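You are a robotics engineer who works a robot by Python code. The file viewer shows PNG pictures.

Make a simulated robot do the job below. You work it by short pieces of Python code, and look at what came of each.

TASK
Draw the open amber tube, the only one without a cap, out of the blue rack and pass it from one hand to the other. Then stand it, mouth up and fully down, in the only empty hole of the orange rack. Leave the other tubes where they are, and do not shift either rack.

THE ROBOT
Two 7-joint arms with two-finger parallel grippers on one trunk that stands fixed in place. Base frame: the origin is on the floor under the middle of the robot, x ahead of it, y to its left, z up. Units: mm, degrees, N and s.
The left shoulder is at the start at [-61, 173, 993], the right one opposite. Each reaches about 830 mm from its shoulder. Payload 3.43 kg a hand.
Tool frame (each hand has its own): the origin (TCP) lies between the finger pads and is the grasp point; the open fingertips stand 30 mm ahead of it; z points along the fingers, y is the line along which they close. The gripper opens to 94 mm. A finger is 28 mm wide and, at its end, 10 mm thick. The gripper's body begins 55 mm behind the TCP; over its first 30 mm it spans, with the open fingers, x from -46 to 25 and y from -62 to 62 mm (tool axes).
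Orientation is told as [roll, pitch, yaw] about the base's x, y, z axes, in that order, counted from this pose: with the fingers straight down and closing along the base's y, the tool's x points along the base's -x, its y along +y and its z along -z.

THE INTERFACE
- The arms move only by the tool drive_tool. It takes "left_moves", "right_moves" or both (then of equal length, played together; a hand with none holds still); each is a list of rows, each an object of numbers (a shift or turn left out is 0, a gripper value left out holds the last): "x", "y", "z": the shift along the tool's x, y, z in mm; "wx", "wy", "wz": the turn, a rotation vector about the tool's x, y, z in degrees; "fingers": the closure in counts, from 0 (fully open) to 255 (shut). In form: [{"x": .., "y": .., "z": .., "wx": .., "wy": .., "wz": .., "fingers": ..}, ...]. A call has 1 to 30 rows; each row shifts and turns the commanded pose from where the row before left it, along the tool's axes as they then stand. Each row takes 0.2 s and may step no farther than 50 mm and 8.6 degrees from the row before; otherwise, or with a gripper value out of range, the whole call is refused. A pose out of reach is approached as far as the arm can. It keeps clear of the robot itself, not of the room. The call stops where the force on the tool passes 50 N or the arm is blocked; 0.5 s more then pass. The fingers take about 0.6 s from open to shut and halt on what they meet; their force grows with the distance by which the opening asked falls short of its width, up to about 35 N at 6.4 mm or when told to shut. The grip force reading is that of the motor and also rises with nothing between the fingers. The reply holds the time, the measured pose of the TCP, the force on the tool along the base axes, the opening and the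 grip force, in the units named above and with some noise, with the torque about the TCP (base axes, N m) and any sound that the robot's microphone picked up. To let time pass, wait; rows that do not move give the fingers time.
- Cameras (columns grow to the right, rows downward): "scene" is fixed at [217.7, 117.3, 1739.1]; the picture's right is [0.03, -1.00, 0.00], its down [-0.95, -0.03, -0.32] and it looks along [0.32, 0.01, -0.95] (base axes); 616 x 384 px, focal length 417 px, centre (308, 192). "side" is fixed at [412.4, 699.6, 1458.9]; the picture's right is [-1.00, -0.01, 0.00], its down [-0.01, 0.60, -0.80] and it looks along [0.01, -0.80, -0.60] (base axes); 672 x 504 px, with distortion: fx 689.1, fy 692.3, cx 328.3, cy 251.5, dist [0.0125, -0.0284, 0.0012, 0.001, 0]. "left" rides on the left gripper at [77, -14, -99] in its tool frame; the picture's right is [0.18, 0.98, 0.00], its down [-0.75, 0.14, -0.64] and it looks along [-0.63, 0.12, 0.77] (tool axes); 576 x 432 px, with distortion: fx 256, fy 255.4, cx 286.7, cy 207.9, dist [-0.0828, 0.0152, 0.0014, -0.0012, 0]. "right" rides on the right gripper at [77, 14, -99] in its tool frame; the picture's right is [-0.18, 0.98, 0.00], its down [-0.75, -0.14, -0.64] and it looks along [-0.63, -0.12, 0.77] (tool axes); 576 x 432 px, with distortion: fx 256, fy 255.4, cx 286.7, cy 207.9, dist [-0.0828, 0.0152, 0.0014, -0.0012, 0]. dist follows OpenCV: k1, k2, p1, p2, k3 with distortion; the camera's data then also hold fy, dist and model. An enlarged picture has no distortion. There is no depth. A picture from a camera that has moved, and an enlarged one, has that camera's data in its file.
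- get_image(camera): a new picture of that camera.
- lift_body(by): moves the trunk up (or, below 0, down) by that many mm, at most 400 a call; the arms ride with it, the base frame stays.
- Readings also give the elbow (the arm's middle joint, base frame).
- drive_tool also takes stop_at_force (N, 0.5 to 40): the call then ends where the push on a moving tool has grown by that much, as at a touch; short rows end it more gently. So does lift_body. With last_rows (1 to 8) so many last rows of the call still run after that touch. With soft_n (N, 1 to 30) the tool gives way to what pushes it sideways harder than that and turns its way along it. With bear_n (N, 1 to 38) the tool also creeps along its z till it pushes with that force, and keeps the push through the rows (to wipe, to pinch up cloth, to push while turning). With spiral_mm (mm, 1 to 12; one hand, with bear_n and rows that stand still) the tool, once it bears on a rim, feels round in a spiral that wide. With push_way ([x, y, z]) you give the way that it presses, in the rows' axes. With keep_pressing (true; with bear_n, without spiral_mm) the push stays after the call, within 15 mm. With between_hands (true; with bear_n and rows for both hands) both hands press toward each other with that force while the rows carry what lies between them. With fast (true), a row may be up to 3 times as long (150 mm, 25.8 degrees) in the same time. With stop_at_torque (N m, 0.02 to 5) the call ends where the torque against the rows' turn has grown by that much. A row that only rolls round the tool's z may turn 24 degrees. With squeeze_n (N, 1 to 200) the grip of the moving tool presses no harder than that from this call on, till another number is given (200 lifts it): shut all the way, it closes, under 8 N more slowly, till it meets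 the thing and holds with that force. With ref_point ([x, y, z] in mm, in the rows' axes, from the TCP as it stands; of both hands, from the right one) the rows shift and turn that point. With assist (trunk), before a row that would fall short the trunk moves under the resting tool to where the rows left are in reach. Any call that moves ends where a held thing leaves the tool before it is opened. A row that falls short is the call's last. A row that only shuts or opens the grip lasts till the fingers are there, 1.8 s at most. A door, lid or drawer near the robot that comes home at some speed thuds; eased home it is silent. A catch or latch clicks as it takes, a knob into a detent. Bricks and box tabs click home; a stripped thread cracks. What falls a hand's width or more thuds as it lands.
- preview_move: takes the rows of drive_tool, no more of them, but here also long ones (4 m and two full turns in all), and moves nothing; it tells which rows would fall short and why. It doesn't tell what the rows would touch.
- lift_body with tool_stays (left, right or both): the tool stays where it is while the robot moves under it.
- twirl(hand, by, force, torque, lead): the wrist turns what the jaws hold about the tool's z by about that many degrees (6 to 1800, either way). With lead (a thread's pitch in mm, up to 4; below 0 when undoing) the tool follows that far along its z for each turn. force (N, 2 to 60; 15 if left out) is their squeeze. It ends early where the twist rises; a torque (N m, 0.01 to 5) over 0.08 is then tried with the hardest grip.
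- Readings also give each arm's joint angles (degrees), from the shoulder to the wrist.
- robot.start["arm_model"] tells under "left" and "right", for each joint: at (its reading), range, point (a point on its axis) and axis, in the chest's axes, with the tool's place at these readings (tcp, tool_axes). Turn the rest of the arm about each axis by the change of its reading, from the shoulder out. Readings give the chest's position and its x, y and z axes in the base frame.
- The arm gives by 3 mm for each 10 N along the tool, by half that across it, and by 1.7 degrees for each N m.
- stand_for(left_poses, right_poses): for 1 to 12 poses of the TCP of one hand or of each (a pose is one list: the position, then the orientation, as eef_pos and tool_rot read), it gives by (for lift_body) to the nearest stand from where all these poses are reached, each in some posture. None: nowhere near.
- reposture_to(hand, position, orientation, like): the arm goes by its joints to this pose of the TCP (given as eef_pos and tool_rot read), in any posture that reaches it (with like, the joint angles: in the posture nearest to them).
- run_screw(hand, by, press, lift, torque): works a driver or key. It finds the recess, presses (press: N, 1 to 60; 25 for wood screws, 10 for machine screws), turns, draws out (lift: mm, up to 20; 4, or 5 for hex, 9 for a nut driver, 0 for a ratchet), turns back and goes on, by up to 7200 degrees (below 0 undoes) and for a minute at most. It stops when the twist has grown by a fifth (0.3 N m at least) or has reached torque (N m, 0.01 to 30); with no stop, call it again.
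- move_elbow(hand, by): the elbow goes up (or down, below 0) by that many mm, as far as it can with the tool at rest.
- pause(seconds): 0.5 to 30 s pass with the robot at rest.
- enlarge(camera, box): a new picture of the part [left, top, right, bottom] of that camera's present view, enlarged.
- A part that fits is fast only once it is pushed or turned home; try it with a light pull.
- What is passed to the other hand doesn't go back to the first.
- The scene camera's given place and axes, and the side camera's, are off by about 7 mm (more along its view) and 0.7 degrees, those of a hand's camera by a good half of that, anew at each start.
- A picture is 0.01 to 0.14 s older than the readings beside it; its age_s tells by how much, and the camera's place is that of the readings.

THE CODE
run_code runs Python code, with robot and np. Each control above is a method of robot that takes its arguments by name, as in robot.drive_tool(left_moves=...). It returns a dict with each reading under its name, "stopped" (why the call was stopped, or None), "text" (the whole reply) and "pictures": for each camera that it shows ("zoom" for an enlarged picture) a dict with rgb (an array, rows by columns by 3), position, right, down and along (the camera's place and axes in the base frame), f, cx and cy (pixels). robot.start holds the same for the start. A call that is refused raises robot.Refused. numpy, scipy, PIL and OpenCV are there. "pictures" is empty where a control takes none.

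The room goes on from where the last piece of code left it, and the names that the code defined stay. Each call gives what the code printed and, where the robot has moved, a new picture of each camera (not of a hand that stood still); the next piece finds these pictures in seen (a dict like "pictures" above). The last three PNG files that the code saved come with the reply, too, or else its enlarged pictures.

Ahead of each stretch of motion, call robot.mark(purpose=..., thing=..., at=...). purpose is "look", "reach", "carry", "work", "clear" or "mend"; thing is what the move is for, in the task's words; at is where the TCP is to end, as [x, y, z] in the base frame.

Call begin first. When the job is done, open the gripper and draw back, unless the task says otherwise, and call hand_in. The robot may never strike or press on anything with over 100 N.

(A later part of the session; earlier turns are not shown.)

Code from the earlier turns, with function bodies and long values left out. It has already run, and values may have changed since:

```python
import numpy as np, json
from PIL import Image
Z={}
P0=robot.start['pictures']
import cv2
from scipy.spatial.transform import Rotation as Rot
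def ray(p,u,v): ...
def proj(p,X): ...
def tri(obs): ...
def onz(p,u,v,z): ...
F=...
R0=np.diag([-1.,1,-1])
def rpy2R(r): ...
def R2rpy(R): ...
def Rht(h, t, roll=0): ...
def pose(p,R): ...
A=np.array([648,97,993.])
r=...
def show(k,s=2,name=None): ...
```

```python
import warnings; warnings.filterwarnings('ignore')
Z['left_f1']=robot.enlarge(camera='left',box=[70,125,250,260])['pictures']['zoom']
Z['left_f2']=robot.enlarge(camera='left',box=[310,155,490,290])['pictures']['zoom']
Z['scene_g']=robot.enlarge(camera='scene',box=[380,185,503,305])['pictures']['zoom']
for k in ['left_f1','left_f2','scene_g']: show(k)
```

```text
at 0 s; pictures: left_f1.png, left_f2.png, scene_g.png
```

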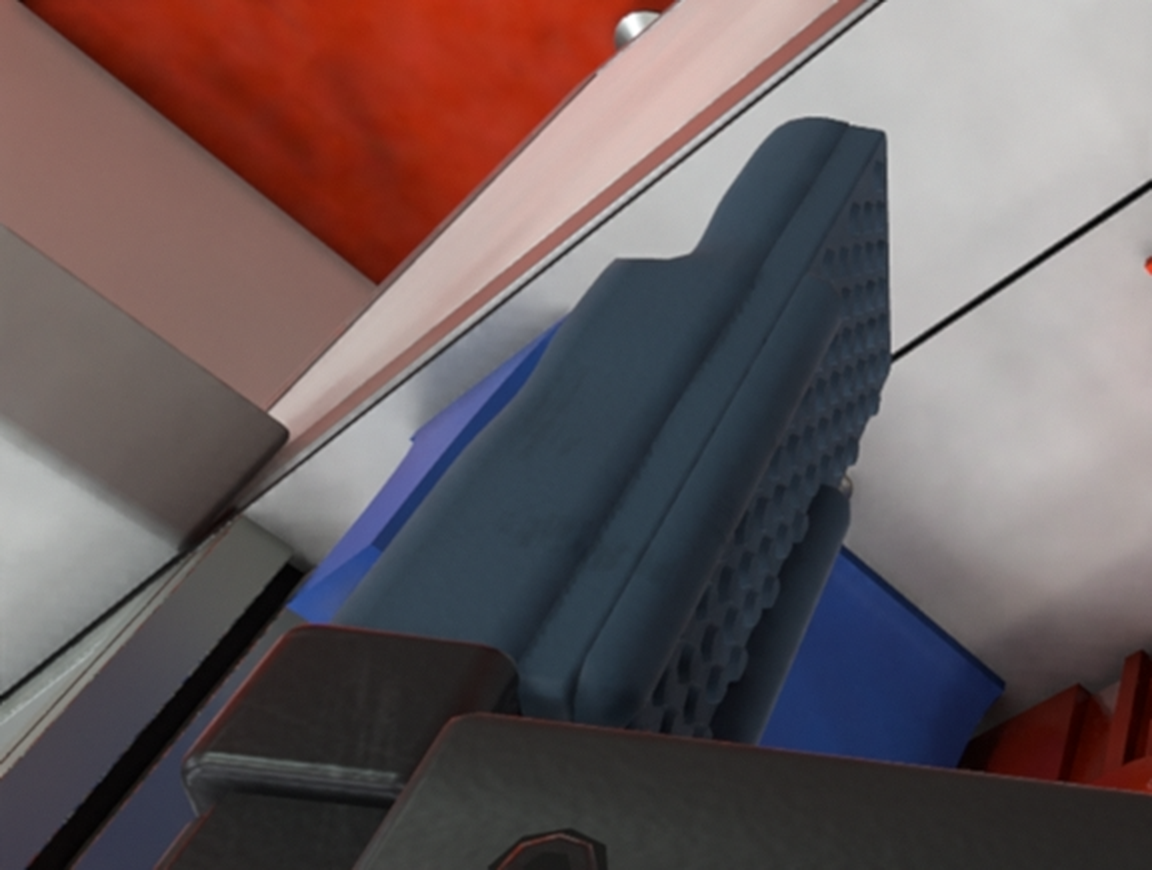

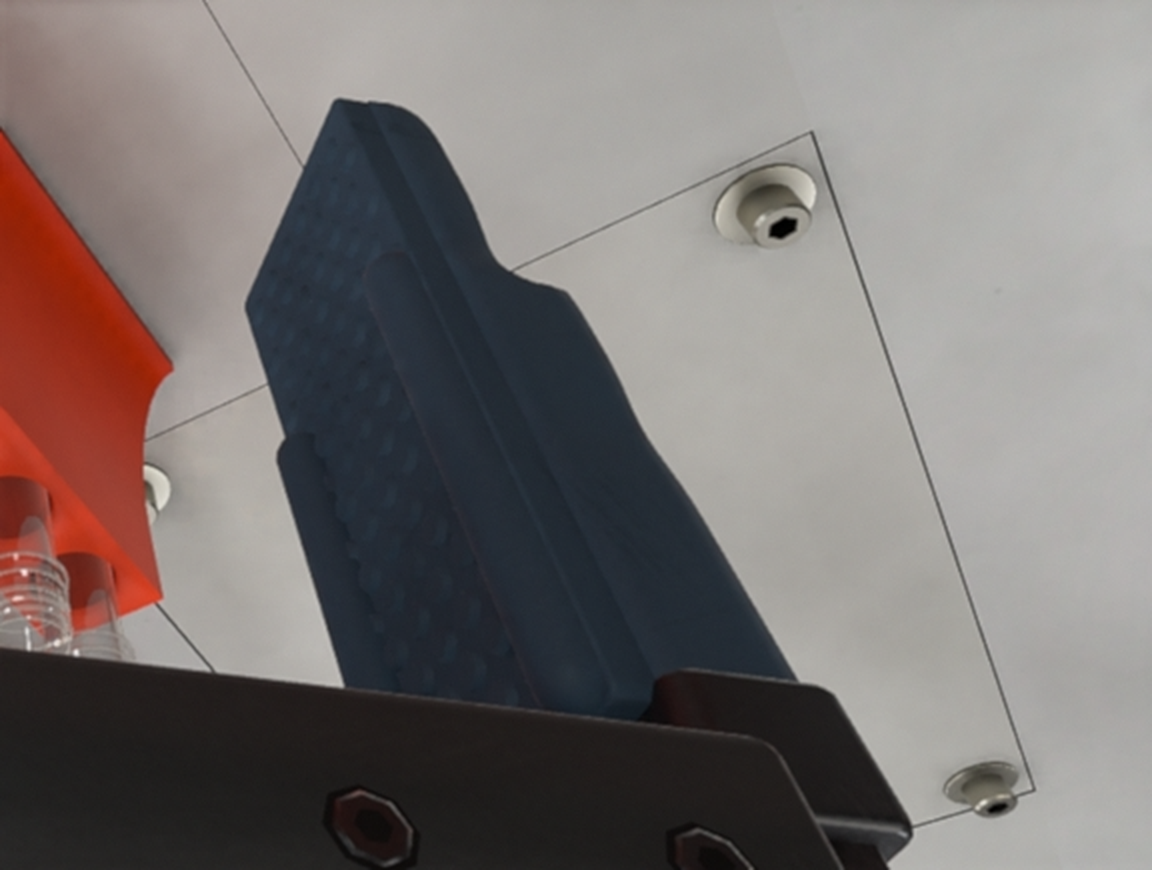

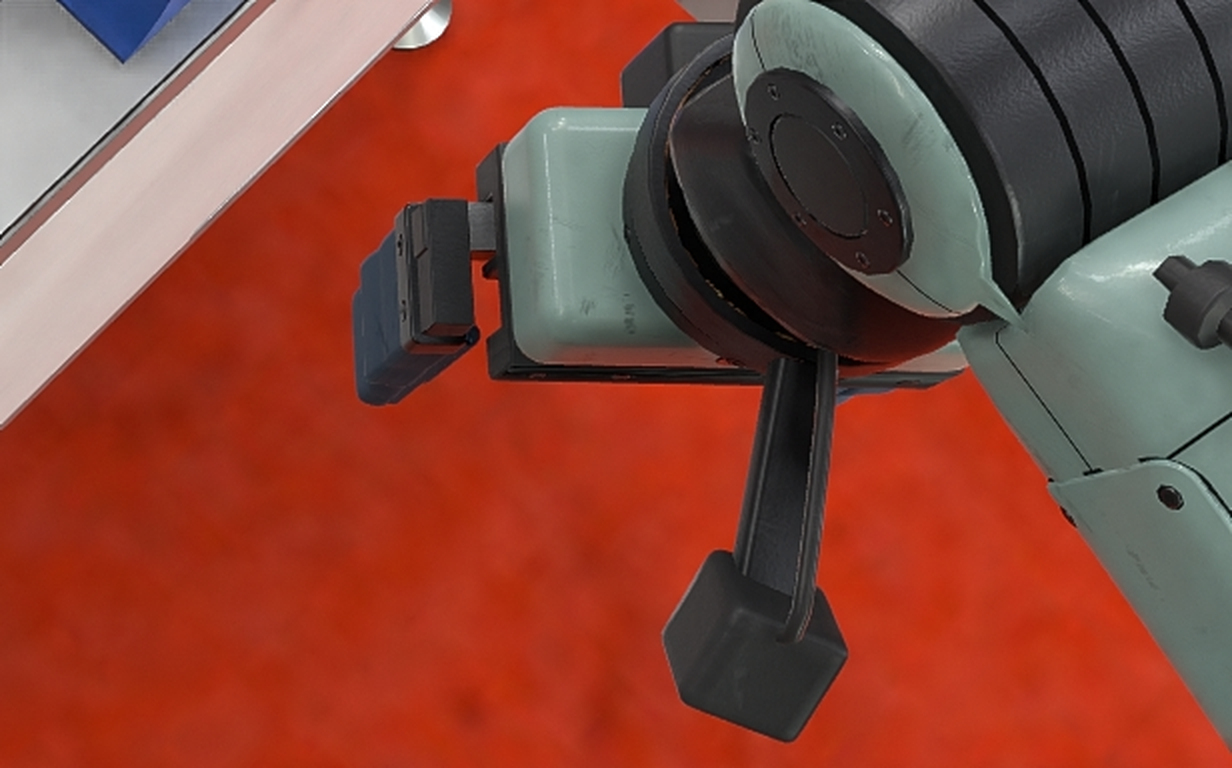

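```python
S=robot.start
def TP(r,hand): return np.array(r[hand+'_eef_pos'],float),rpy2R(r[hand+'_tool_rot'])
pL,RL=TP(S,'left');pR,RR=TP(S,'right')
def on_tool_plane(k,u,v,p,R,ax,val):
    o,d=ray(Z[k],u,v);o=R.T@(o-p);d=R.T@d
    return o+d*(val-o[ax])/d[ax]
print('cam in tool',RL.T@(Z['left_f1']['position']-pL),RR.T@(Z['right_b']['position']-pR))
for k,pts in [('left_f1',[(885,131),(850,124),(800,119),(765,145),(722,210),(692,256),(615,260),(520,385),(335,620),(295,630),(185,770)]),('left_f2',[(337,99),(368,103),(405,107),(435,140),(497,262),(567,291),(645,440),(795,678),(830,690),(910,830)])]:
    for u,v in pts: print(k,(u,v),on_tool_plane(k,u/2,v/2,pL,RL,0,13.5))
for k,pts,y in [('left_f1',[(885,131),(890,368),(810,272),(825,485),(575,715)],-47),('left_f2',[(337,99),(246,305),(410,255),(285,435),(612,700)],47)]:
    for u,v in pts: print(k,(u,v),on_tool_plane(k,u/2,v/2,pL,RL,1,y),on_tool_plane(k,u/2,v/2,pL,RL,1,y*50/47))
print('side tips')
for u,v,y in [(520,966,55),(659,966,55),(465,701,-48),(535,862,64),(686,866,64)]:
    print(on_tool_plane('side_g',u/2,v/2,pL,RL,1,y))
for u,v,y in [(204,454,55),(298,455,55),(192,313,-48)]:
    print(on_tool_plane('side_g',u/2,v/2,pR,RR,1,y))
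print('camera body')
for u,v in [(1068,283),(1152,205),(1042,98),(988,205)]:
    print(on_tool_plane('side_g',u/2,v/2,pL,RL,1,-14),on_tool_plane('side_g',u/2,v/2,pL,RL,1,0),on_tool_plane('side_g',u/2,v/2,pL,RL,1,-28))
```

```text
cam in tool [  77.1  -14.9 -100.2] [ 78.5  14.4 -98.1]
left_f1 (885, 131) [ 13.5 -45.2  21.6]
left_f1 (850, 124) [ 13.5 -48.2  21.8]
left_f1 (800, 119) [ 13.5 -52.2  21.2]
left_f1 (765, 145) [ 13.5 -53.4  15.8]
left_f1 (722, 210) [ 13.5 -53.3   4.6]
left_f1 (692, 256) [ 13.5 -53.2  -2.3]
left_f1 (615, 260) [ 13.5 -57.8  -4.4]
left_f1 (520, 385) [ 13.5 -57.9 -20.2]
left_f1 (335, 620) [ 13.5 -58.2 -42. ]
left_f1 (295, 630) [ 13.5 -59.6 -43.1]
left_f1 (185, 770) [ 13.5 -59.6 -52.6]
left_f2 (337, 99) [13.5 41.6 21.9]
left_f2 (368, 103) [13.5 44.7 22.1]
left_f2 (405, 107) [13.5 48.4 22.5]
left_f2 (435, 140) [13.5 49.8 17.3]
left_f2 (497, 262) [13.5 49.5 -1.1]
left_f2 (567, 291) [13.5 54.6 -3.7]
left_f2 (645, 440) [ 13.5  53.9 -21.1]
left_f2 (795, 678) [ 13.5  55.  -41.9]
left_f2 (830, 690) [ 13.5  57.  -42.5]
left_f2 (910, 830) [ 13.5  56.8 -52.1]
left_f1 (885, 131) [  9.7 -47.   28.9] [  3.4 -50.   40.9]
left_f1 (890, 368) [-16.6 -47.   29.1] [-25.3 -50.   41.2]
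left_f1 (810, 272) [  9.1 -47.    4.7] [  2.8 -50.   14.5]
left_f1 (825, 485) [-13.2 -47.    5.6] [-21.7 -50.   15.5]
left_f1 (575, 715) [  8.  -47.  -41.8] [  1.5 -50.  -36.3]
left_f2 (337, 99) [ 7.4 47.  33.6] [ 4.  50.  40.1]
left_f2 (246, 305) [-19.4  47.   33.3] [-24.1  50.   39.8]
left_f2 (410, 255) [ 7.5 47.   7.1] [ 4.2 50.  12.3]
left_f2 (285, 435) [-19.6  47.   12.5] [-24.3  50.   17.9]
left_f2 (612, 700) [  7.3  47.  -40.1] [  3.9  50.  -37.2]
side tips
[-15.2  55.   29.2]
[13.7 55.  28.9]
[-14.2 -48.   28.8]
[-17.2  64.   -3.9]
[12.8 64.  -3.3]
[-12.8  55.   29.5]
[15.9 55.  29.6]
[-12.3 -48.   29.3]
camera body
[ 90.6 -14.  -92.7] [ 84.9   0.  -98.7] [ 96.3 -28.  -86.7]
[ 103.2  -14.  -109.1] [  97.2    0.  -114.6] [ 109.2  -28.  -103.5]
[  76.6  -14.  -130.4] [  71.3    0.  -135.4] [  81.9  -28.  -125.4]
[  71.   -14.  -108.9] [  65.8    0.  -114.5] [  76.1  -28.  -103.3]
at 0 s; pictures: none, as the robot has not moved
```

```python
Z['right_f']=robot.enlarge(camera='right',box=[150,110,450,300])['pictures']['zoom']
Z['side_h']=robot.enlarge(camera='side',box=[250,325,362,409])['pictures']['zoom']
Z['scene_s']=robot.enlarge(camera='scene',box=[100,130,305,258])['pictures']['zoom']
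for k in ['right_f','side_h','scene_s']: show(k)
```

```text
at 0 s; pictures: right_f.png, side_h.png, scene_s.png
```

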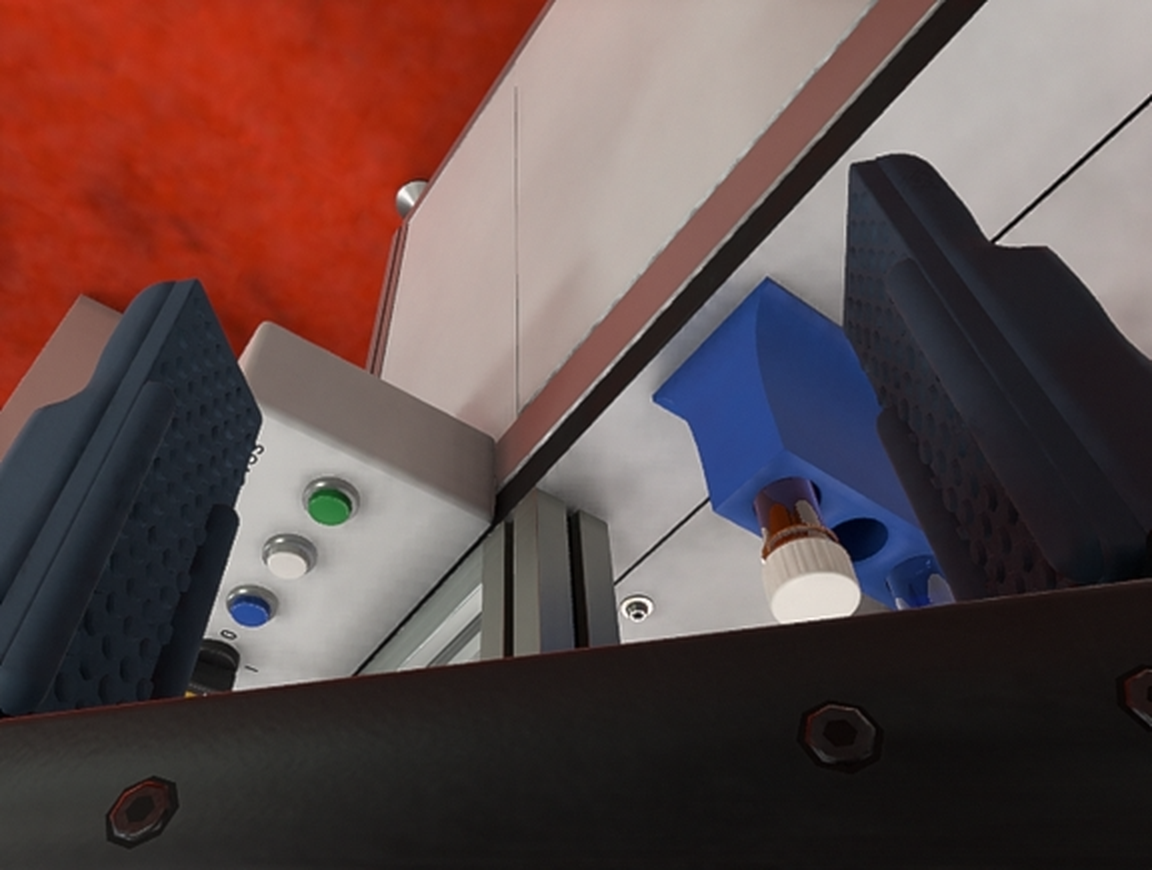

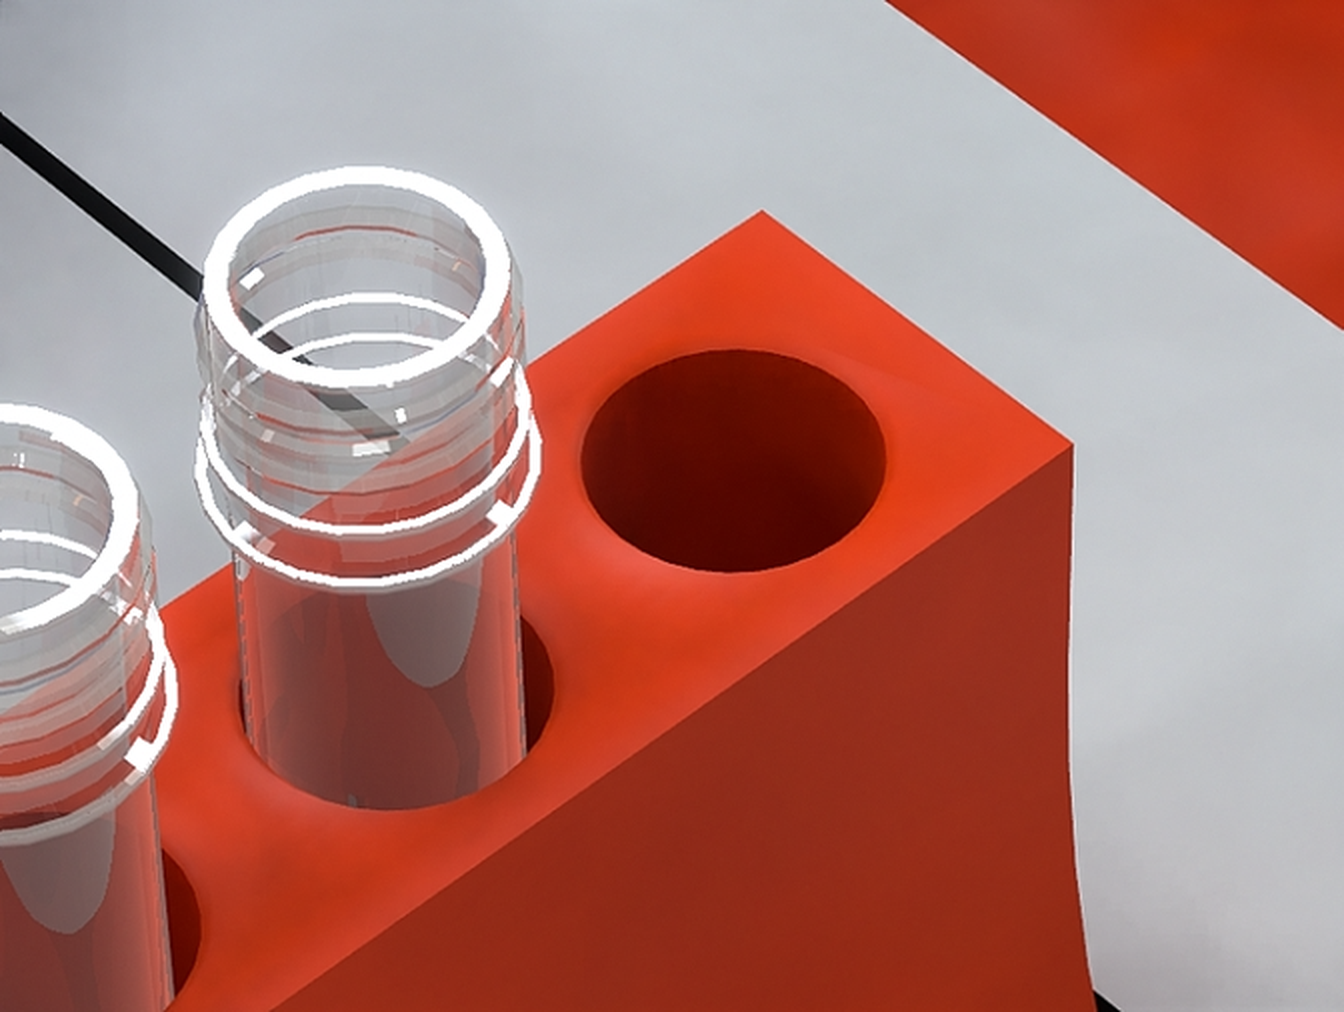

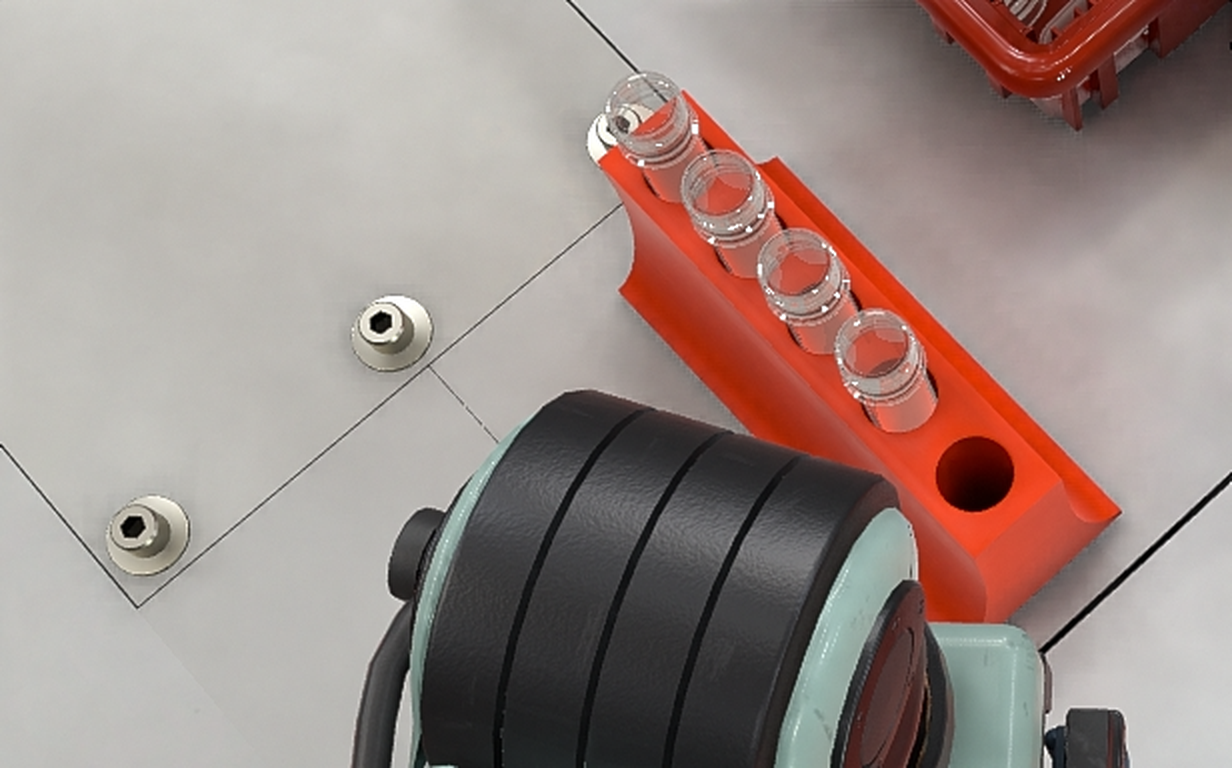

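```python
for k in ['left_o','side_b','scene_b']: show(k,2,k+'_2')
```

```text
at 0 s; pictures: left_o_2.png, side_b_2.png, scene_b_2.png
```

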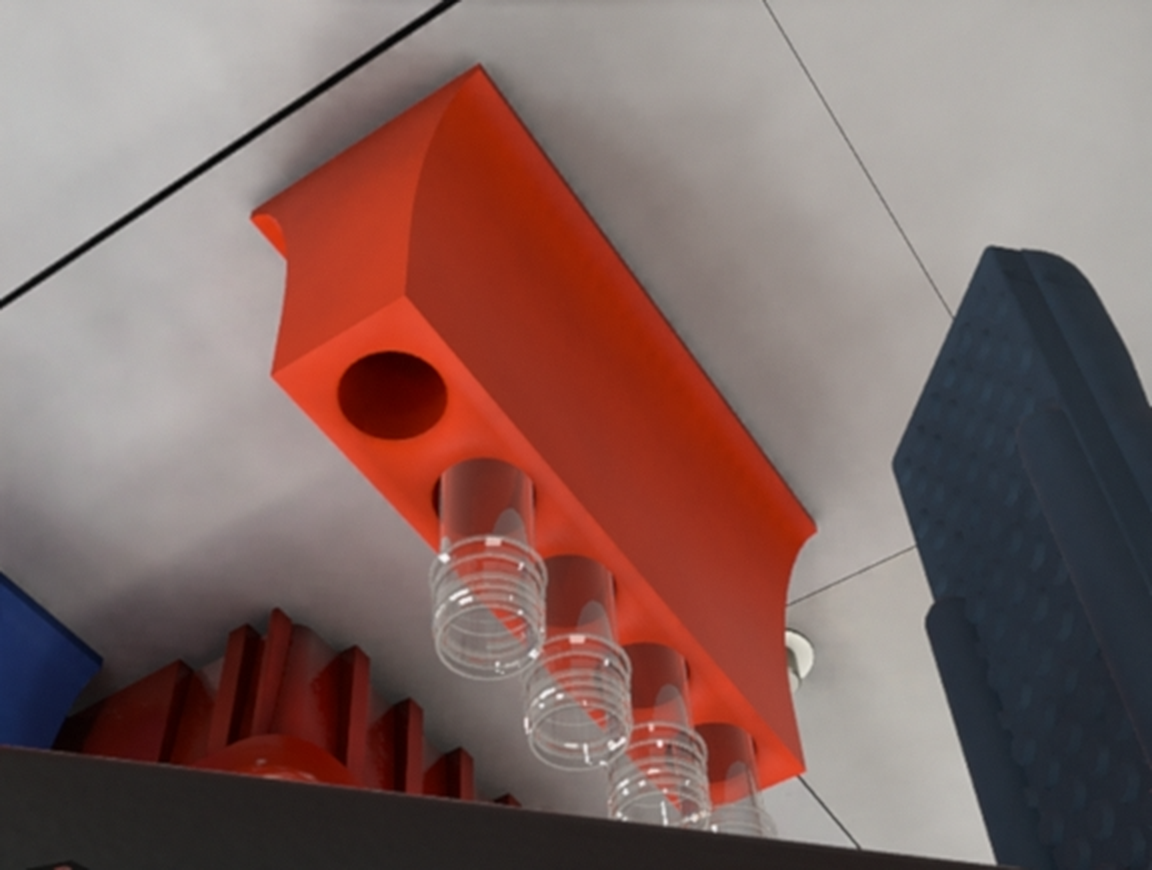

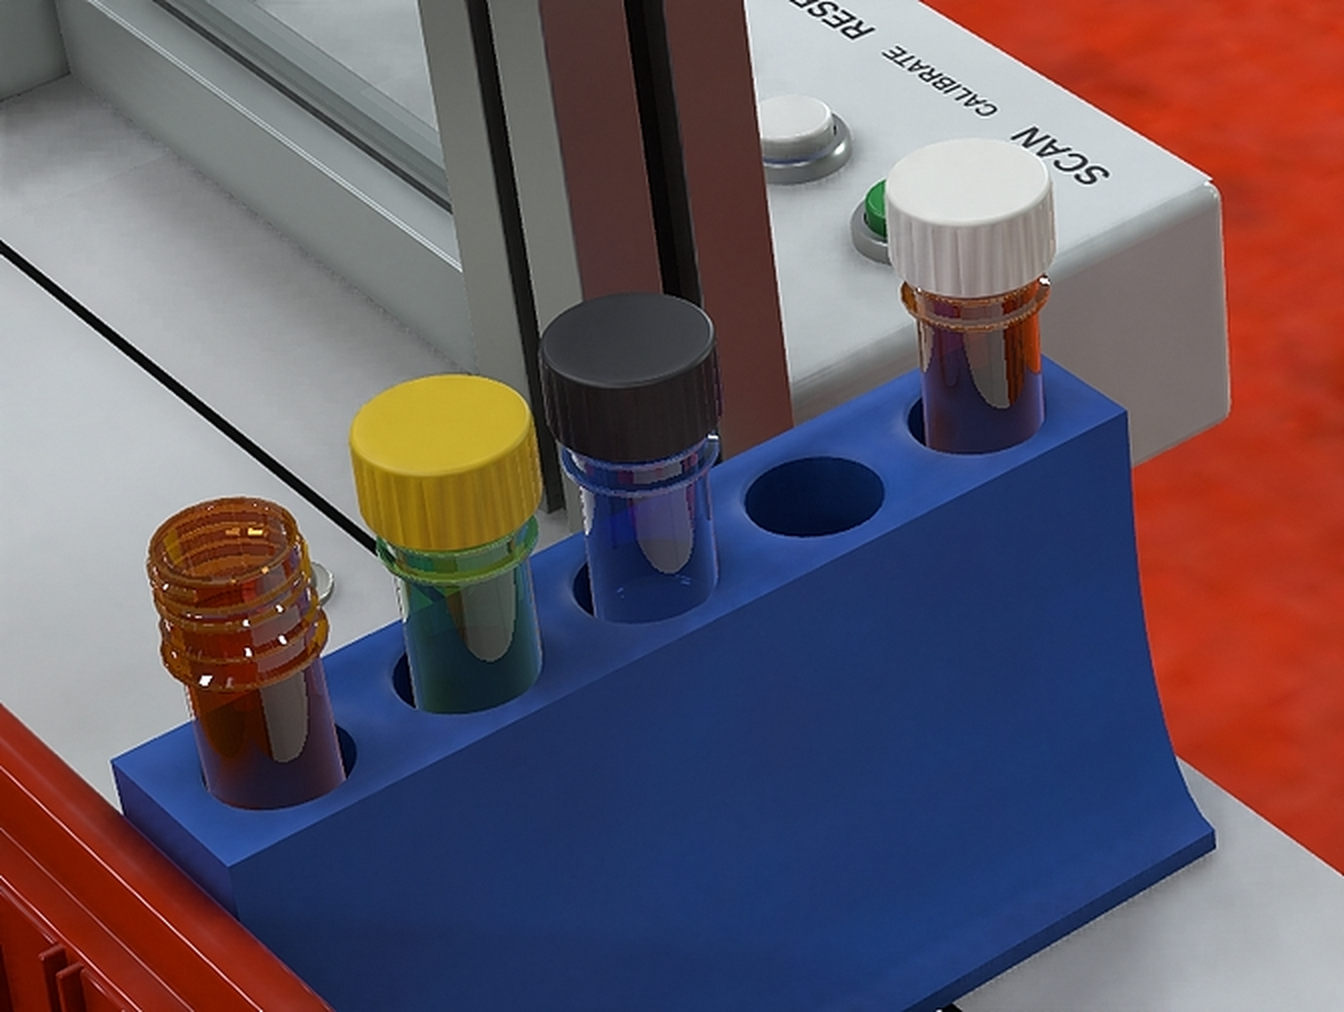

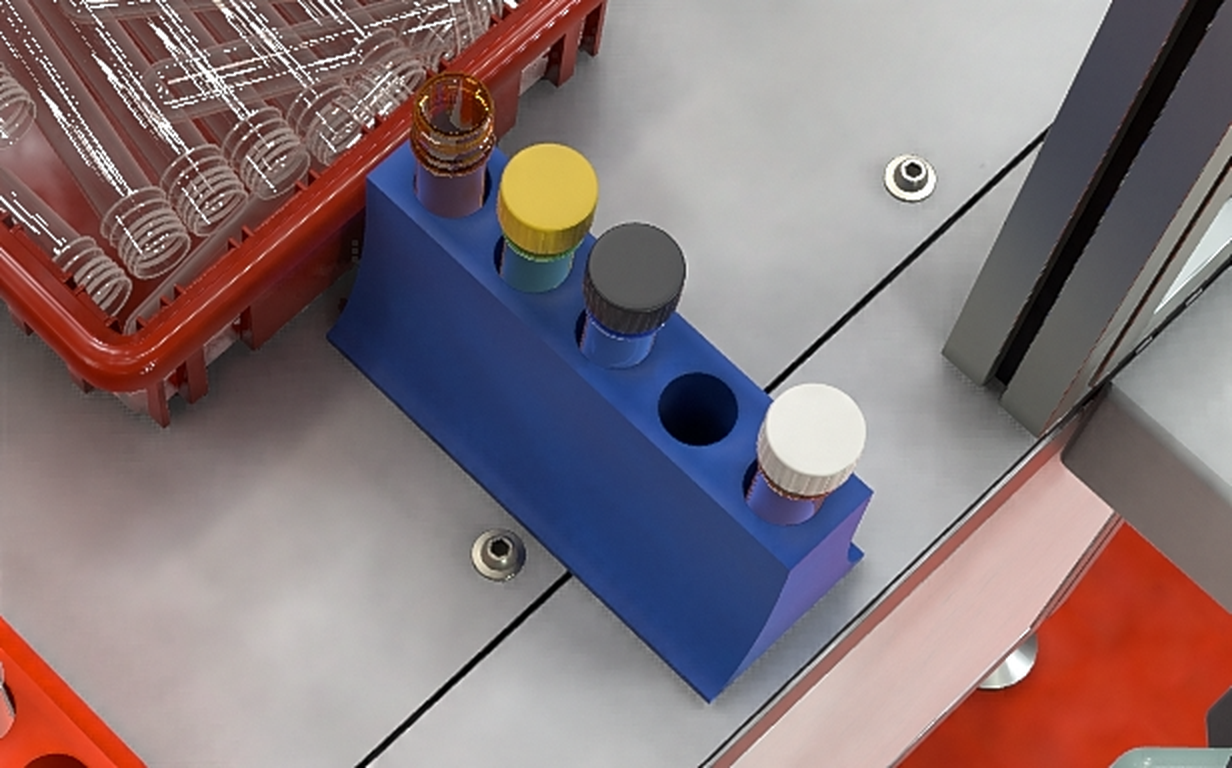

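```python
from scipy.optimize import least_squares
OBS=[]  # (point, picture, u, v, sigma px)
def ob(pt,k,u,v,s=2,sig=0.7): OBS.append((pt,k,u/s,v/s,sig))
# rack points: (rack, kind, along(-1 near..+1 far), across(+1 left))
ob(('O','h',-2,0),'side_h',734,461);ob(('O','h',-2,0),'scene_s',975,474);ob(('O','h',-2,0),'left_o',392,395);ob(('O','h',-2,0),'right_o',454,219.5,1,1);ob(('O','h',-2,0),'scene_o',355.5,284,1)
ob(('O','t',-1,-1),'side_h',762,209);ob(('O','t',-1,-1),'scene_s',1060,481,2,1.5);ob(('O','t',-1,-1),'left_o',272,374);ob(('O','t',-1,-1),'right_o',378,232,1,1)
ob(('O','t',-1,1),'side_h',1074,444);ob(('O','t',-1,1),'scene_s',977,558,2,1.5);ob(('O','t',-1,1),'left_o',406,295);ob(('O','t',-1,1),'right_o',495,147,1,1)
ob(('O','t',1,1),'side_o',111,434,1,1);ob(('O','t',1,1),'scene_s',599,163);ob(('O','t',1,1),'left_o',805,772)
ob(('O','t',1,-1),'side_o',43,359,1,1);ob(('O','t',1,-1),'scene_s',683,90)
ob(('O','f',-1,-1),'scene_s',1122,514);ob(('O','f',-1,-1),'left_o',250,216);ob(('O','f',-1,-1),'right_o',187,191,1,1.5)
ob(('O','f',-1,1),'left_o',479,68);ob(('O','f',-1,1),'side_o',590,316,1,1);ob(('O','f',-1,1),'right_o',356,46,1,1.5)
ob(('O','f',1,1),'left_o',818,532);ob(('O','f',1,1),'scene_s',619,290);ob(('O','f',1,-1),'scene_s',777,157)
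ob(('B','h',-1,0),'side_b',815,496.5);ob(('B','h',-1,0),'scene_b',698,409);ob(('B','h',-1,0),'right_b',416,299,1,1.5)
ob(('B','t',-1,1),'side_b',1127,412);ob(('B','t',-1,1),'scene_b',790,569);ob(('B','t',-1,1),'right_b',347,212,1,1)
ob(('B','t',-1,-1),'scene_b',873,492);ob(('B','t',-1,-1),'right_b',279,271,1,1)
ob(('B','t',1,1),'side_a',408,946);ob(('B','t',1,1),'scene_a',311,295);ob(('B','t',1,-1),'side_a',198,757)
ob(('B','f',-1,1),'side_b',1215,829);ob(('B','g',-1,1),'side_b',1216,847);ob(('B','g',-1,1),'scene_b',710,703);ob(('B','g',-1,1),'right_b',330,47,1,1)
ob(('B','f',-1,-1),'scene_b',864,555);ob(('B','f',-1,-1),'right_b',220,163,1,1)
ob(('B','f',1,1),'scene_a',236,593);ob(('B','f',1,1),'left_o',103,665,2,1)
ob('cornerA','scene_s',137,607);ob('cornerA','left_f2',812,132)
ob('cornerB','scene_s',429,366);ob('cornerB','left_f2',1034,790)
ob('hexA','scene_s',132,527);ob('hexA','left_f2',783,229)
ob('hexB','scene_s',380,322);ob('hexB','left_f2',997,807)
ob('hex1','scene_b',501,548);ob('hex1','side_o',233,28,1,1)
ob('hex2','scene_b',913,170);ob('hex2','right_b',206,371,1,1)
ob('amber','side_a',400,366);ob('amber','scene_a',475,162)
ob('yellow','side_a',789,158);ob('yellow','scene_a',654,315)
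ob('black','side_b',628,339);ob('black','scene_a',816,463)
ob('white','side_b',968,180);ob('white','scene_b',814,430);ob('white','right_b',376,354,1,2)
ob('tube4','side_h',357,276);ob('tube4','scene_s',876,347,2,1);ob('tube4','left_o',487,633,2,1)
ob('btnW','side_b',790,117,2,1.5);ob('btnW','right_f',287,563,2,1);ob('btnW','scene0',955,288,2,.5)
# finger pad corners: (hand, 'c', x sign, y sign)
POSE={k:S for k in Z}
ob(('left','c',1,-1),'left_f1',886,130);ob(('left','c',-1,-1),'left_f1',891,368,2,1.5);ob(('left','c',1,1),'left_f2',336,98);ob(('left','c',-1,1),'left_f2',245,305)
ob(('right','c',1,-1),'right_f',196,279);ob(('right','c',-1,-1),'right_f',262,416);ob(('right','c',1,1),'right_f',849,164);ob(('right','c',-1,1),'right_f',843,330,2,1.5)
ob(('left','c',-1,-1),'side_g',468,702,2,1);ob(('right','c',-1,-1),'side_g',193,313,2,1)
ob(('left','m',0,1),'side_g',589,967,2,1.5);ob(('right','m',0,1),'side_g',251,455,2,1.5)
def camname(k): return k.split('_')[0].rstrip('0')
def corr(p,c):
    M=np.array([p['right'],p['down'],p['along']]).T
    U,_,Vt=np.linalg.svd(M);M=U@Vt
    M2=M@Rot.from_rotvec(np.radians(c[3:6])).as_matrix()
    q={a:b for a,b in p.items()};q['position']=np.array(p['position'])+M@c[:3]
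    q['right'],q['down'],q['along']=M2.T
    return q
PAR={'scene':np.zeros(6),'side':np.zeros(6),'left':np.zeros(6),'right':np.zeros(6),
 'O':np.array([490,266,45.]),'B':np.array([596,40,46.]),'dim':np.array([952,855,96,18.5,39,38.5,3.]),'fin':np.array([13.5,0,30.])}
def point(P,pt,k=None):
    if isinstance(pt,str): return P[pt]
    a,kind,i,j=pt
    if a in 'OB':
        x,y,yaw=P[a];zt,zg,L,W,Wb,pitch,ft=P['dim'];c,s=np.cos(np.radians(yaw)),np.sin(np.radians(yaw))
        l,w,z={'h':(i*pitch,0,zt),'t':(i*L,j*W,zt),'f':(i*L,j*Wb,zg+ft),'g':(i*L,j*Wb,zg)}[kind]
        return np.array([x+c*l-s*w,y+s*l+c*w,z])
    r=POSE[k];p,R=TP(r,a);w=r[a+'_width']/2;fa,dy,zt=P['fin']
    if kind=='c': return p+R@[i*fa,j*(w+dy),zt]
    if kind=='m': return p+R@[0,j*(w+7),zt-0.7]
def BA(verbose=True):
    for pt in set(o[0] for o in OBS if isinstance(o[0],str)):
        if pt not in PAR: PAR[pt]=tri([(o[1],o[2],o[3]) for o in OBS if o[0]==pt])[0]
    keys=list(PAR);sz=np.cumsum([0]+[len(PAR[k]) for k in keys])
    un=lambda x:{k:x[sz[i]:sz[i+1]] for i,k in enumerate(keys)}
    pics=set(o[1] for o in OBS)
    def res(x):
        P=un(x);C={k:corr(Z[k],P[camname(k)]) for k in pics};r=[]
        for pt,k,u,v,s in OBS: r+=list((proj(C[k],point(P,pt,k))[0]-[u,v])/s)
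        for c,f in [('scene',1),('side',1),('left',.6),('right',.6)]: r+=list(P[c]/(f*np.array([4,4,7,.5,.5,.5])))
        r+=list((P['fin']-[13.5,0,30])/[.5,.7,.5])
        r+=[(P['cornerA'][2]-P['dim'][1])/.5,(P['cornerB'][2]-P['dim'][1])/.5]
        return np.array(r)
    s=least_squares(res,np.concatenate([PAR[k] for k in keys]),loss='soft_l1',f_scale=2)
    PAR.update(un(s.x));sd=un(np.sqrt(np.diag(np.linalg.pinv(s.jac.T@s.jac))))
    r=res(s.x)[:2*len(OBS)].reshape(-1,2)
    with np.printoptions(precision=2):
        print('rms',np.sqrt((r**2).mean()))
        for o,e in zip(OBS,r):
            if np.abs(e).max()>2: print('  out',o,e)
        if verbose:
            for k in keys: print(k,PAR[k],'+-',sd[k])
BA()
def C(k): return corr(Z[k],PAR[camname(k)])
print('O hole',point(PAR,('O','h',-2,0)),'B hole',point(PAR,('B','h',2,0)),point(PAR,('B','h',1,0)))
```

```text
rms 28.98143104448242
  out (('O', 'h', -2, 0), 'side_h', 367.0, 230.5, 0.7) [ 0.   -7.23]
  out (('O', 'h', -2, 0), 'left_o', 196.0, 197.5, 0.7) [0.55 2.22]
  out (('O', 'h', -2, 0), 'right_o', 454.0, 219.5, 1) [1.68 2.31]
  out (('O', 't', -1, -1), 'side_h', 381.0, 104.5, 0.7) [1.52 2.21]
  out (('O', 't', 1, 1), 'left_o', 402.5, 386.0, 0.7) [ 2.59 -0.21]
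  out (('B', 'h', -1, 0), 'side_b', 407.5, 248.25, 0.7) [-0.51 -2.46]
  out (('B', 't', -1, 1), 'right_b', 347.0, 212.0, 1) [ 0.6  -2.03]
  out (('B', 'g', -1, 1), 'side_b', 608.0, 423.5, 0.7) [-0.78 -2.49]
  out ('cornerB', 'scene_s', 214.5, 183.0, 0.7) [-285.67    0.23]
  out ('cornerB', 'left_f2', 517.0, 395.0, 0.7) [-2.02 -1.09]
  out ('hexB', 'scene_s', 190.0, 161.0, 0.7) [-246.8     7.07]
  out ('hexB', 'left_f2', 498.5, 403.5, 0.7) [-2.84  0.92]
  out ('tube4', 'left_o', 243.5, 316.5, 1) [-0.61  3.39]
  out (('left', 'm', 0, 1), 'side_g', 294.5, 483.5, 1.5) [-0.89 -2.57]
scene [ 0.4   4.25 -0.63 -0.25  0.06  0.39] +- [1.54 1.66 1.79 0.11 0.1  0.08]
side [ 1.93  3.02 -1.36  0.1  -0.11 -0.59] +- [1.3  1.07 2.   0.08 0.09 0.07]
left [ 1.8  -1.26 -4.91  0.4  -0.06  0.07] +- [0.35 0.44 0.83 0.1  0.11 0.07]
right [-3.14  0.59  6.55 -0.11  0.99  0.17] +- [0.44 0.45 0.78 0.1  0.16 0.07]
O [488.01 265.17  45.09] +- [0.63 0.64 0.1 ]
B [594.55  39.28  45.08] +- [0.82 0.57 0.11]
dim [950.04 854.5   96.27  19.19  38.82  37.51   3.34] +- [0.9  1.25 0.28 0.09 0.17 0.14 0.6 ]
fin [13.36  0.19 29.93] +- [0.1  0.23 0.49]
btnW [ 625.59 -261.15  862.16] +- [1.37 1.9  1.83]
tube4 [463.01 239.22 996.63] +- [0.58 0.6  0.92]
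hex2 [704.25 -79.   862.83] +- [1.97 1.1  2.45]
amber [648.6   93.83 997.56] +- [0.98 0.64 0.89]
cornerB [ 422.81  459.75 1081.4 ] +- [1.1  1.7  1.21]
hexA [432.28 523.73 866.59] +- [1.32 2.05 2.58]
black [ 591.96   37.47 1000.88] +- [0.85 0.64 0.91]
yellow [ 618.65   63.99 1000.73] +- [0.9  0.63 0.88]
white [ 539.26  -15.79 1000.77] +- [0.74 0.72 0.92]
cornerA [405.13 522.76 854.39] +- [0.82 1.52 1.34]
hex1 [552.5   71.33 860.34] +- [0.87 0.76 1.38]
hexB [ 433.93  461.63 1078.27] +- [4.   5.04 3.3 ]
O hole [435.1 212.  950. ] B hole [647.5  92.4 950. ] [621.   65.8 950. ]
at 0 s; pictures: none, as the robot has not moved
```

```python
OBS[:]=[o for o in OBS if not(o[0] in('cornerB','hexB') and o[1]=='scene_s')]
ob('cornerB','scene0',39,215,2,.6);ob('hexB','scene0',56,214,2,.6)
for k in('cornerB','hexB'): PAR.pop(k)
PAR['hd']=np.array([1.])
_point=point
def point(P,pt,k=None):
    X=_point(P,pt,k)
    if not isinstance(pt,str) and pt[1]=='h' and k is not None: X=X-[0,0,P['hd'][0]]
    return X
BA()
OH=point(PAR,('O','h',-2,0));BH=point(PAR,('B','h',2,0))
print('O hole',OH,'B hole',BH,point(PAR,('B','h',1,0)))
def dist_line(k,u,v,a,b):
    o,d=ray(C(k),u/2,v/2);w=(b-a)/np.linalg.norm(b-a);n=np.cross(d,w);n/=np.linalg.norm(n)
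    t=np.linalg.lstsq(np.array([w,-d]).T,o-a,rcond=None)[0]
    return round((o-a)@n,2),round((a+t[0]*w)[2],1)
up=np.array([0,0,1.])
for nm,k,pts in [('mouth','side_a',[(268,385),(532,345)]),('thread','side_a',[(261,410),(551,385)]),('bead','side_a',[(284,520),(572,480)]),('ring','side_a',[(288,565),(589,515)]),('body','side_a',[(330,630),(572,580),(369,800),(616,785)]),
   ('ring','scene_a',[(393,225),(552,225)]),('body','scene_a',[(404,280),(533,280),(405,330),(528,340)])]:
    print(nm,k,[dist_line(k,u,v,BH,BH+up) for u,v in pts])
print('hole',[dist_line('side_h',u,v,OH,OH+up) for u,v in[(582,461),(887,461)]])
print('cap',[dist_line('scene_a',u,v,PAR['yellow'],PAR['yellow']+up) for u,v in[(561,315),(746,320)]])
print('crate corner',tri([(C('side0'),335/2,712/2),(C('scene_b'),128/2,366/2)]))
print('crate corner2',tri([(C('side0'),112/2,505/2),(C('scene0'),712/2,137/2)]))
for u,v in [(943,355),(1037,437)]: print('post',onz(C('scene_b'),u/2,v/2,854.5))
for u,v in [(840,305),(400,720)]: print('edge',onz(C('scene0'),u/2,v/2,854.5))
```

```text
rms 0.6939908527333345
  out (('B', 't', -1, 1), 'side_b', 563.5, 206.0, 0.7) [-0.37 -2.03]
  out ('tube4', 'left_o', 243.5, 316.5, 1) [-1.15  3.08]
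  out (('left', 'm', 0, 1), 'side_g', 294.5, 483.5, 1.5) [-0.12 -2.29]
scene [ 3.48  0.72 -2.98 -0.42 -0.07  0.53] +- [1.39 1.56 1.68 0.1  0.1  0.07]
side [-0.36  1.43 -4.37 -0.03  0.   -0.47] +- [1.2  1.02 1.86 0.07 0.09 0.06]
left [ 2.03 -1.18 -7.61  0.31 -0.13  0.06] +- [0.31 0.42 0.8  0.08 0.1  0.07]
right [-1.86  0.96  4.77 -0.05  0.48  0.24] +- [0.4  0.44 0.74 0.1  0.14 0.07]
O [489.69 265.1   44.96] +- [0.57 0.57 0.09]
B [596.14  37.83  44.97] +- [0.77 0.51 0.1 ]
dim [949.36 851.85  96.8   19.3   39.05  37.72   4.28] +- [0.85 1.13 0.26 0.08 0.16 0.13 0.45]
fin [13.57  0.96 30.02] +- [0.1  0.22 0.49]
btnW [ 626.72 -264.92  859.69] +- [1.31 1.72 1.74]
tube4 [464.45 239.06 996.23] +- [0.53 0.57 0.88]
hex2 [706.28 -81.64 860.31] +- [1.86 0.98 2.28]
amber [650.65  92.25 996.82] +- [0.92 0.58 0.85]
hexA [433.46 525.55 865.84] +- [1.11 1.8  2.19]
black [ 593.6    35.76 1000.08] +- [0.8  0.58 0.88]
yellow [620.46  62.33 999.95] +- [0.84 0.58 0.84]
white [ 540.4   -17.35 1000.06] +- [0.69 0.63 0.87]
cornerA [406.74 525.74 851.84] +- [0.78 1.37 1.23]
hex1 [553.97  70.19 858.72] +- [0.82 0.72 1.33]
hd [1.34] +- [0.17]
cornerB [703.45 822.44 851.77] +- [1.89 2.81 1.24]
hexB [698.22 790.13 867.53] +- [2.72 3.62 2.68]
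O hole [436.3 211.8 949.4] B hole [649.5  91.1 949.4] [622.8  64.5 949.4]
mouth side_a [(np.float64(-13.32), np.float64(997.3)), (np.float64(10.54), np.float64(996.0))]
thread side_a [(np.float64(-14.42), np.float64(994.7)), (np.float64(11.5), np.float64(991.1))]
bead side_a [(np.float64(-14.61), np.float64(981.8)), (np.float64(11.67), np.float64(979.7))]
ring side_a [(np.float64(-15.16), np.float64(976.6)), (np.float64(12.56), np.float64(975.3))]
body side_a [(np.float64(-12.77), np.float64(968.1)), (np.float64(9.84), np.float64(968.1)), (np.float64(-12.73), np.float64(947.1)), (np.float64(10.05), np.float64(942.5))]
ring scene_a [(np.float64(-14.57), np.float64(976.7)), (np.float64(12.77), np.float64(979.9))]
body scene_a [(np.float64(-12.28), np.float64(957.4)), (np.float64(10.38), np.float64(960.1)), (np.float64(-11.72), np.float64(939.2)), (np.float64(10.47), np.float64(938.3))]
hole [(np.float64(-12.86), np.float64(948.6)), (np.float64(12.98), np.float64(948.0))]
cap [(np.float64(-15.37), np.float64(997.1)), (np.float64(15.18), np.float64(1003.5))]
crate corner (array([586.4, 196.9, 938.8]), array([0.9, 0.9]))
crate corner2 (array([765.6,  21.6, 939.6]), array([2.4, 2.4]))
post [634.2 -90.5 854.5]
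post [ 602.5 -122.7  854.5]
edge [ 604.6 -132.6  854.5]
edge [150.  329.8 854.5]
at 0 s; pictures: none, as the robot has not moved
```

```python
AM=S['arm_model']
def fk(hand,q,r=S):
    m=AM[hand];R=np.eye(3);t=np.zeros(3);pts=[]
    for i in range(7):
        a=np.array(m['axis'][i]);a=a/np.linalg.norm(a);p=np.array(m['point'][i])
        pts.append(R@p+t)
        Ri=Rot.from_rotvec(a*np.radians(q[i]-m['at'][i])).as_matrix()
        t=t+R@(p-Ri@p);R=R@Ri
    Rc=np.array(r['chest axes']).T;pc=np.array(r['chest position'])
    return Rc@(R@m['tcp']+t)+pc,Rc@R@np.array(m['tool_axes']).T,np.array(pts)@Rc.T+pc
def ik(hand,p,R,q0,r=S,w=0.02):
    lo,hi=np.array(AM[hand]['range']).T
    def f(q):
        a,b,_=fk(hand,q,r);return np.r_[a-p,300*Rot.from_matrix(b@R.T).as_rotvec(),w*(q-q0)]
    s=least_squares(f,np.clip(q0,lo+1,hi-1),bounds=(lo,hi));return s.x,np.linalg.norm(s.fun[:6])
print(fk('left',S['left_joint angles'])[0],fk('right',S['right_joint angles'])[0])
def cnt(w): return int(round(255*(1-w/94)))
def rows_from(poses,p,R,fing=None):
    rows=[]
    for i,(p2,R2) in enumerate(poses):
        d=R.T@(p2-p);w=np.degrees(Rot.from_matrix(R.T@R2).as_rotvec())
        row=dict(zip(['x','y','z','wx','wy','wz'],[round(float(v),3) for v in np.r_[d,w]]))
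        if fing is not None and fing[i] is not None: row['fingers']=int(fing[i])
        rows.append(row);p,R=p2,R2
    return rows
def ease(n,k=0.7):
    s=np.arange(1,n+1)/n;return (1-k)*s+k*(3*s*s-2*s**3)
def bez(pts,s):
    pts=[np.array(p,float) for p in pts]
    while len(pts)>1: pts=[(1-s)*a+s*b for a,b in zip(pts,pts[1:])]
    return pts[0]
def slerp(Ra,Rb,s): return Ra@Rot.from_rotvec(s*Rot.from_matrix(Ra.T@Rb).as_rotvec()).as_matrix()
def path(pts,Ra,Rb,n,k=0.7): return [(bez(pts,s),slerp(Ra,Rb,s)) for s in ease(n,k)]
def hv(h): return np.array([np.cos(np.radians(h)),np.sin(np.radians(h)),0])
# hand as a cloud of points in tool axes
def box(x,y,z,st=4):
    g=[np.linspace(a,b,max(2,int((b-a)/st)+1)) for a,b in(x,y,z)];P=np.stack(np.meshgrid(*g),-1).reshape(-1,3)
    m=np.zeros(len(P),bool)
    for i,(a,b) in enumerate((x,y,z)): m|=(P[:,i]==a)|(P[:,i]==b)
    return P[m]
def cyl(r,z0,z1):
    return np.array([[r*np.cos(a),r*np.sin(a),z] for a in np.linspace(0,6.28,36) for z in np.arange(z0,z1+1,6)])
def handpts(hand,w):
    s=-1 if hand=='left' else 1;h=w/2;M=np.array([1,-1,1])
    f=np.r_[box((-14,14),(h,h+10),(3,30),2),box((-14,14),(h,h+16),(-42,4),2),box((-16,16),(h,h+17),(-66,-42))]
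    return {'fing':np.r_[f,f*M],'body':np.r_[box((-25,25),(-57,57),(-105,-55)),box((-46,-25),(-30,30),(-105,-58))],
     'cam':np.r_[box((65,104),(s*14-19,s*14+19),(-138,-90)),box((35,70),(s*8-10,s*8+10),(-140,-115))],'wrist':np.r_[cyl(40,-160,-105),cyl(55,-255,-160)]}
TUBES={'o%d'%i:(point(PAR,('O','h',i,0)),16,997) for i in(-1,0,1,2)}
TUBES.update({k:(PAR[k],15.3,1000.2) for k in('yellow','black','white')})
def dbox(P,c,yaw,L,W,zt):
    d=P-np.r_[c[:2],0];a=np.abs(d@hv(yaw))-L;b=np.abs(d@hv(yaw+90))-W;z=P[:,2]-zt
    q=np.stack([a,b,z],1);return (np.linalg.norm(np.maximum(q,0),axis=1)+np.minimum(q.max(1),0)).min()
def clear(P):
    o={}
    for k,(c,r,zt) in TUBES.items():
        q=np.stack([np.linalg.norm(P[:,:2]-c[:2],axis=1)-r,P[:,2]-zt],1);o[k]=(np.linalg.norm(np.maximum(q,0),axis=1)+np.minimum(q.max(1),0)).min()
    for k in 'OB': o[k]=dbox(P,PAR[k],45,97,20,949.4)
    o['crate']=dbox(P,np.array([676,109,0])+180*hv(45),45,190,137,944)
    o['table']=dbox(P,np.array([238,238,0])+500*hv(45),45,500,900,852)
    o['post']=dbox(P,np.array([634,-122,0]),45,25,25,2000)
    return o
def report(hand,poses,ws):
    best={}
    for i,(p,R) in enumerate(poses):
        for part,P in handpts(hand,ws[i] if hasattr(ws,'__len__') else ws).items():
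            for k,d in clear(P@R.T+p).items():
                if d<best.get((part,k),(45,))[0]: best[(part,k)]=(round(float(d),1),i)
    print(best)
AT=PAR['amber'].copy()
RG=Rht(-40,21);G=AT+[0,0,-3]-21*RG[:,2]
PRE=G-22*hv(-40)+[0,0,24]
p1=path([pL,[470,200,1165],PRE-25*hv(-40)+[0,0,85],PRE],RL,RG,15)
report('left',p1,np.linspace(94,30,15))
p2=path([PRE,G],RG,RG,4);report('left',p2,30)
p3=path([G,G+[0,0,115]],RG,RG,6)
q=np.array(S['left_joint angles'])
for p,R in p1+p2+p3:
    q,e=ik('left',p,R,q);print(p,q,round(e,2),fk('left',q)[2][3])
print(robot.preview_move(left_moves=rows_from(p1+p2+p3,pL,RL))['text'])
```

```text
[ 298.2  206.  1149. ] [ 352.5  -87.8 1117.9]
{('fing', 'yellow'): (7.5, 14), ('cam', 'o-1'): (10.2, 13), ('cam', 'o0'): (19.7, 13), ('fing', 'black'): (40.1, 13), ('cam', 'O'): (29.6, 14), ('wrist', 'o-1'): (37.0, 14), ('wrist', 'o0'): (38.6, 14)}
{('fing', 'yellow'): (1.2, 3), ('fing', 'black'): (34.3, 3), ('cam', 'o-1'): (18.1, 0), ('cam', 'o0'): (23.0, 0), ('cam', 'O'): (25.5, 1), ('cam', 'crate'): (27.6, 3), ('wrist', 'o-1'): (22.1, 3), ('wrist', 'o0'): (24.2, 3), ('fing', 'B'): (28.1, 3), ('wrist', 'o1'): (38.5, 3), ('fing', 'crate'): (33.5, 3)}
[ 312.9  207.  1150.4] [-11.6   0.5   7.6  81.1 -21.7  94.1  13.8] 0.0 [  20.   271.5 1290.9]
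[ 335.5  205.2 1151.6] [-11.2   2.6   7.4  78.  -21.5  91.6  11.4] 0.0 [  31.8  269.  1288.3]
[ 364.2  201.9 1151.9] [-10.6   5.4   7.3  74.4 -21.   88.    8.3] 0.0 [  46.6  266.  1284.2]
[ 396.9  196.9 1150.5] [ -9.7   8.5   7.3  70.8 -20.   83.4   4.6] 0.0 [  63.   262.8 1278.5]
[ 431.7  190.  1146.7] [ -8.5  11.7   7.7  67.7 -18.4  77.8   0.6] 0.0 [  79.9  260.1 1271.4]
[ 466.7  181.4 1140.2] [ -6.8  15.    8.5  65.4 -16.3  71.1  -3.8] 0.0 [  96.3  258.3 1263. ]
[ 500.1  171.6 1130.8] [ -4.7  18.    9.7  64.1 -13.7  63.5  -8.8] 0.0 [ 111.5  258.2 1253.6]
[ 530.4  161.3 1118.8] [ -2.   21.   11.7  63.9 -10.6  55.5 -14.5] 0.0 [ 125.5  259.9 1243.1]
[ 556.6  151.1 1104.6] [  1.3  23.9  14.7  64.5  -7.   47.4 -21.2] 0.0 [ 138.3  263.9 1231.5]
[ 577.9  141.8 1089. ] [  5.4  26.8  19.   65.5  -3.2  39.8 -29. ] 0.0 [ 150.1  270.8 1218.2]
[ 594.1  133.9 1073. ] [ 10.3  30.   24.8  66.8   0.5  33.1 -37.5] 0.0 [ 160.8  280.7 1202.8]
[ 605.5  127.7 1057.5] [ 15.5  33.5  31.7  67.9   3.3  27.8 -46.2] 0.0 [ 170.3  293.  1185. ]
[ 612.7  123.3 1043.7] [ 20.3  37.1  38.6  68.9   4.9  24.  -53.9] 0.0 [ 177.9  306.  1166.1]
[ 616.8  120.5 1032.6] [ 24.   40.5  44.4  69.6   5.5  21.5 -60. ] 0.0 [ 183.4  317.2 1148.7]
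[ 618.8  119.  1025.3] [ 26.4  42.9  48.2  70.    5.6  20.2 -63.9] 0.0 [ 186.5  324.6 1136.1]
[ 621.9  116.4 1020.9] [ 25.7  43.8  47.8  69.3   5.3  20.  -64. ] 0.0 [ 189.9  322.5 1132.4]
[ 627.2  111.9 1013.3] [ 24.6  45.3  47.2  68.    4.9  19.8 -64.2] 0.0 [ 195.5  318.6 1126.1]
[ 632.5  107.5 1005.8] [ 23.6  46.8  46.6  66.5   4.5  19.6 -64.4] 0.0 [ 201.1  314.4 1119.5]
[ 635.6  104.8 1001.3] [ 22.9  47.6  46.3  65.7   4.3  19.5 -64.6] 0.0 [ 204.3  311.9 1115.6]
[ 635.6  104.8 1013.1] [ 22.1  46.5  45.6  64.9   4.3  20.6 -63.3] 0.0 [ 202.7  309.  1122. ]
[ 635.6  104.8 1033.7] [ 20.5  44.7  44.2  63.3   4.3  22.6 -61.1] 0.0 [ 200.2  303.7 1132.3]
[ 635.6  104.8 1058.8] [ 18.4  42.9  42.4  60.8   3.9  25.4 -58.4] 0.0 [ 197.6  296.7 1143.2]
[ 635.6  104.8 1084. ] [ 16.   41.4  40.7  57.7   3.3  28.5 -55.6] 0.0 [ 195.7  289.1 1152.2]
[ 635.6  104.8 1104.6] [ 14.   40.5  39.2  54.6   2.6  31.3 -53.3] 0.0 [ 195.   282.2 1158.2]
[ 635.6  104.8 1116.3] [ 12.7  40.2  38.4  52.5   2.1  33.1 -52. ] 0.0 [ 195.   278.  1160.9]
every row is in reach
at 0 s; pictures: scene, side
```

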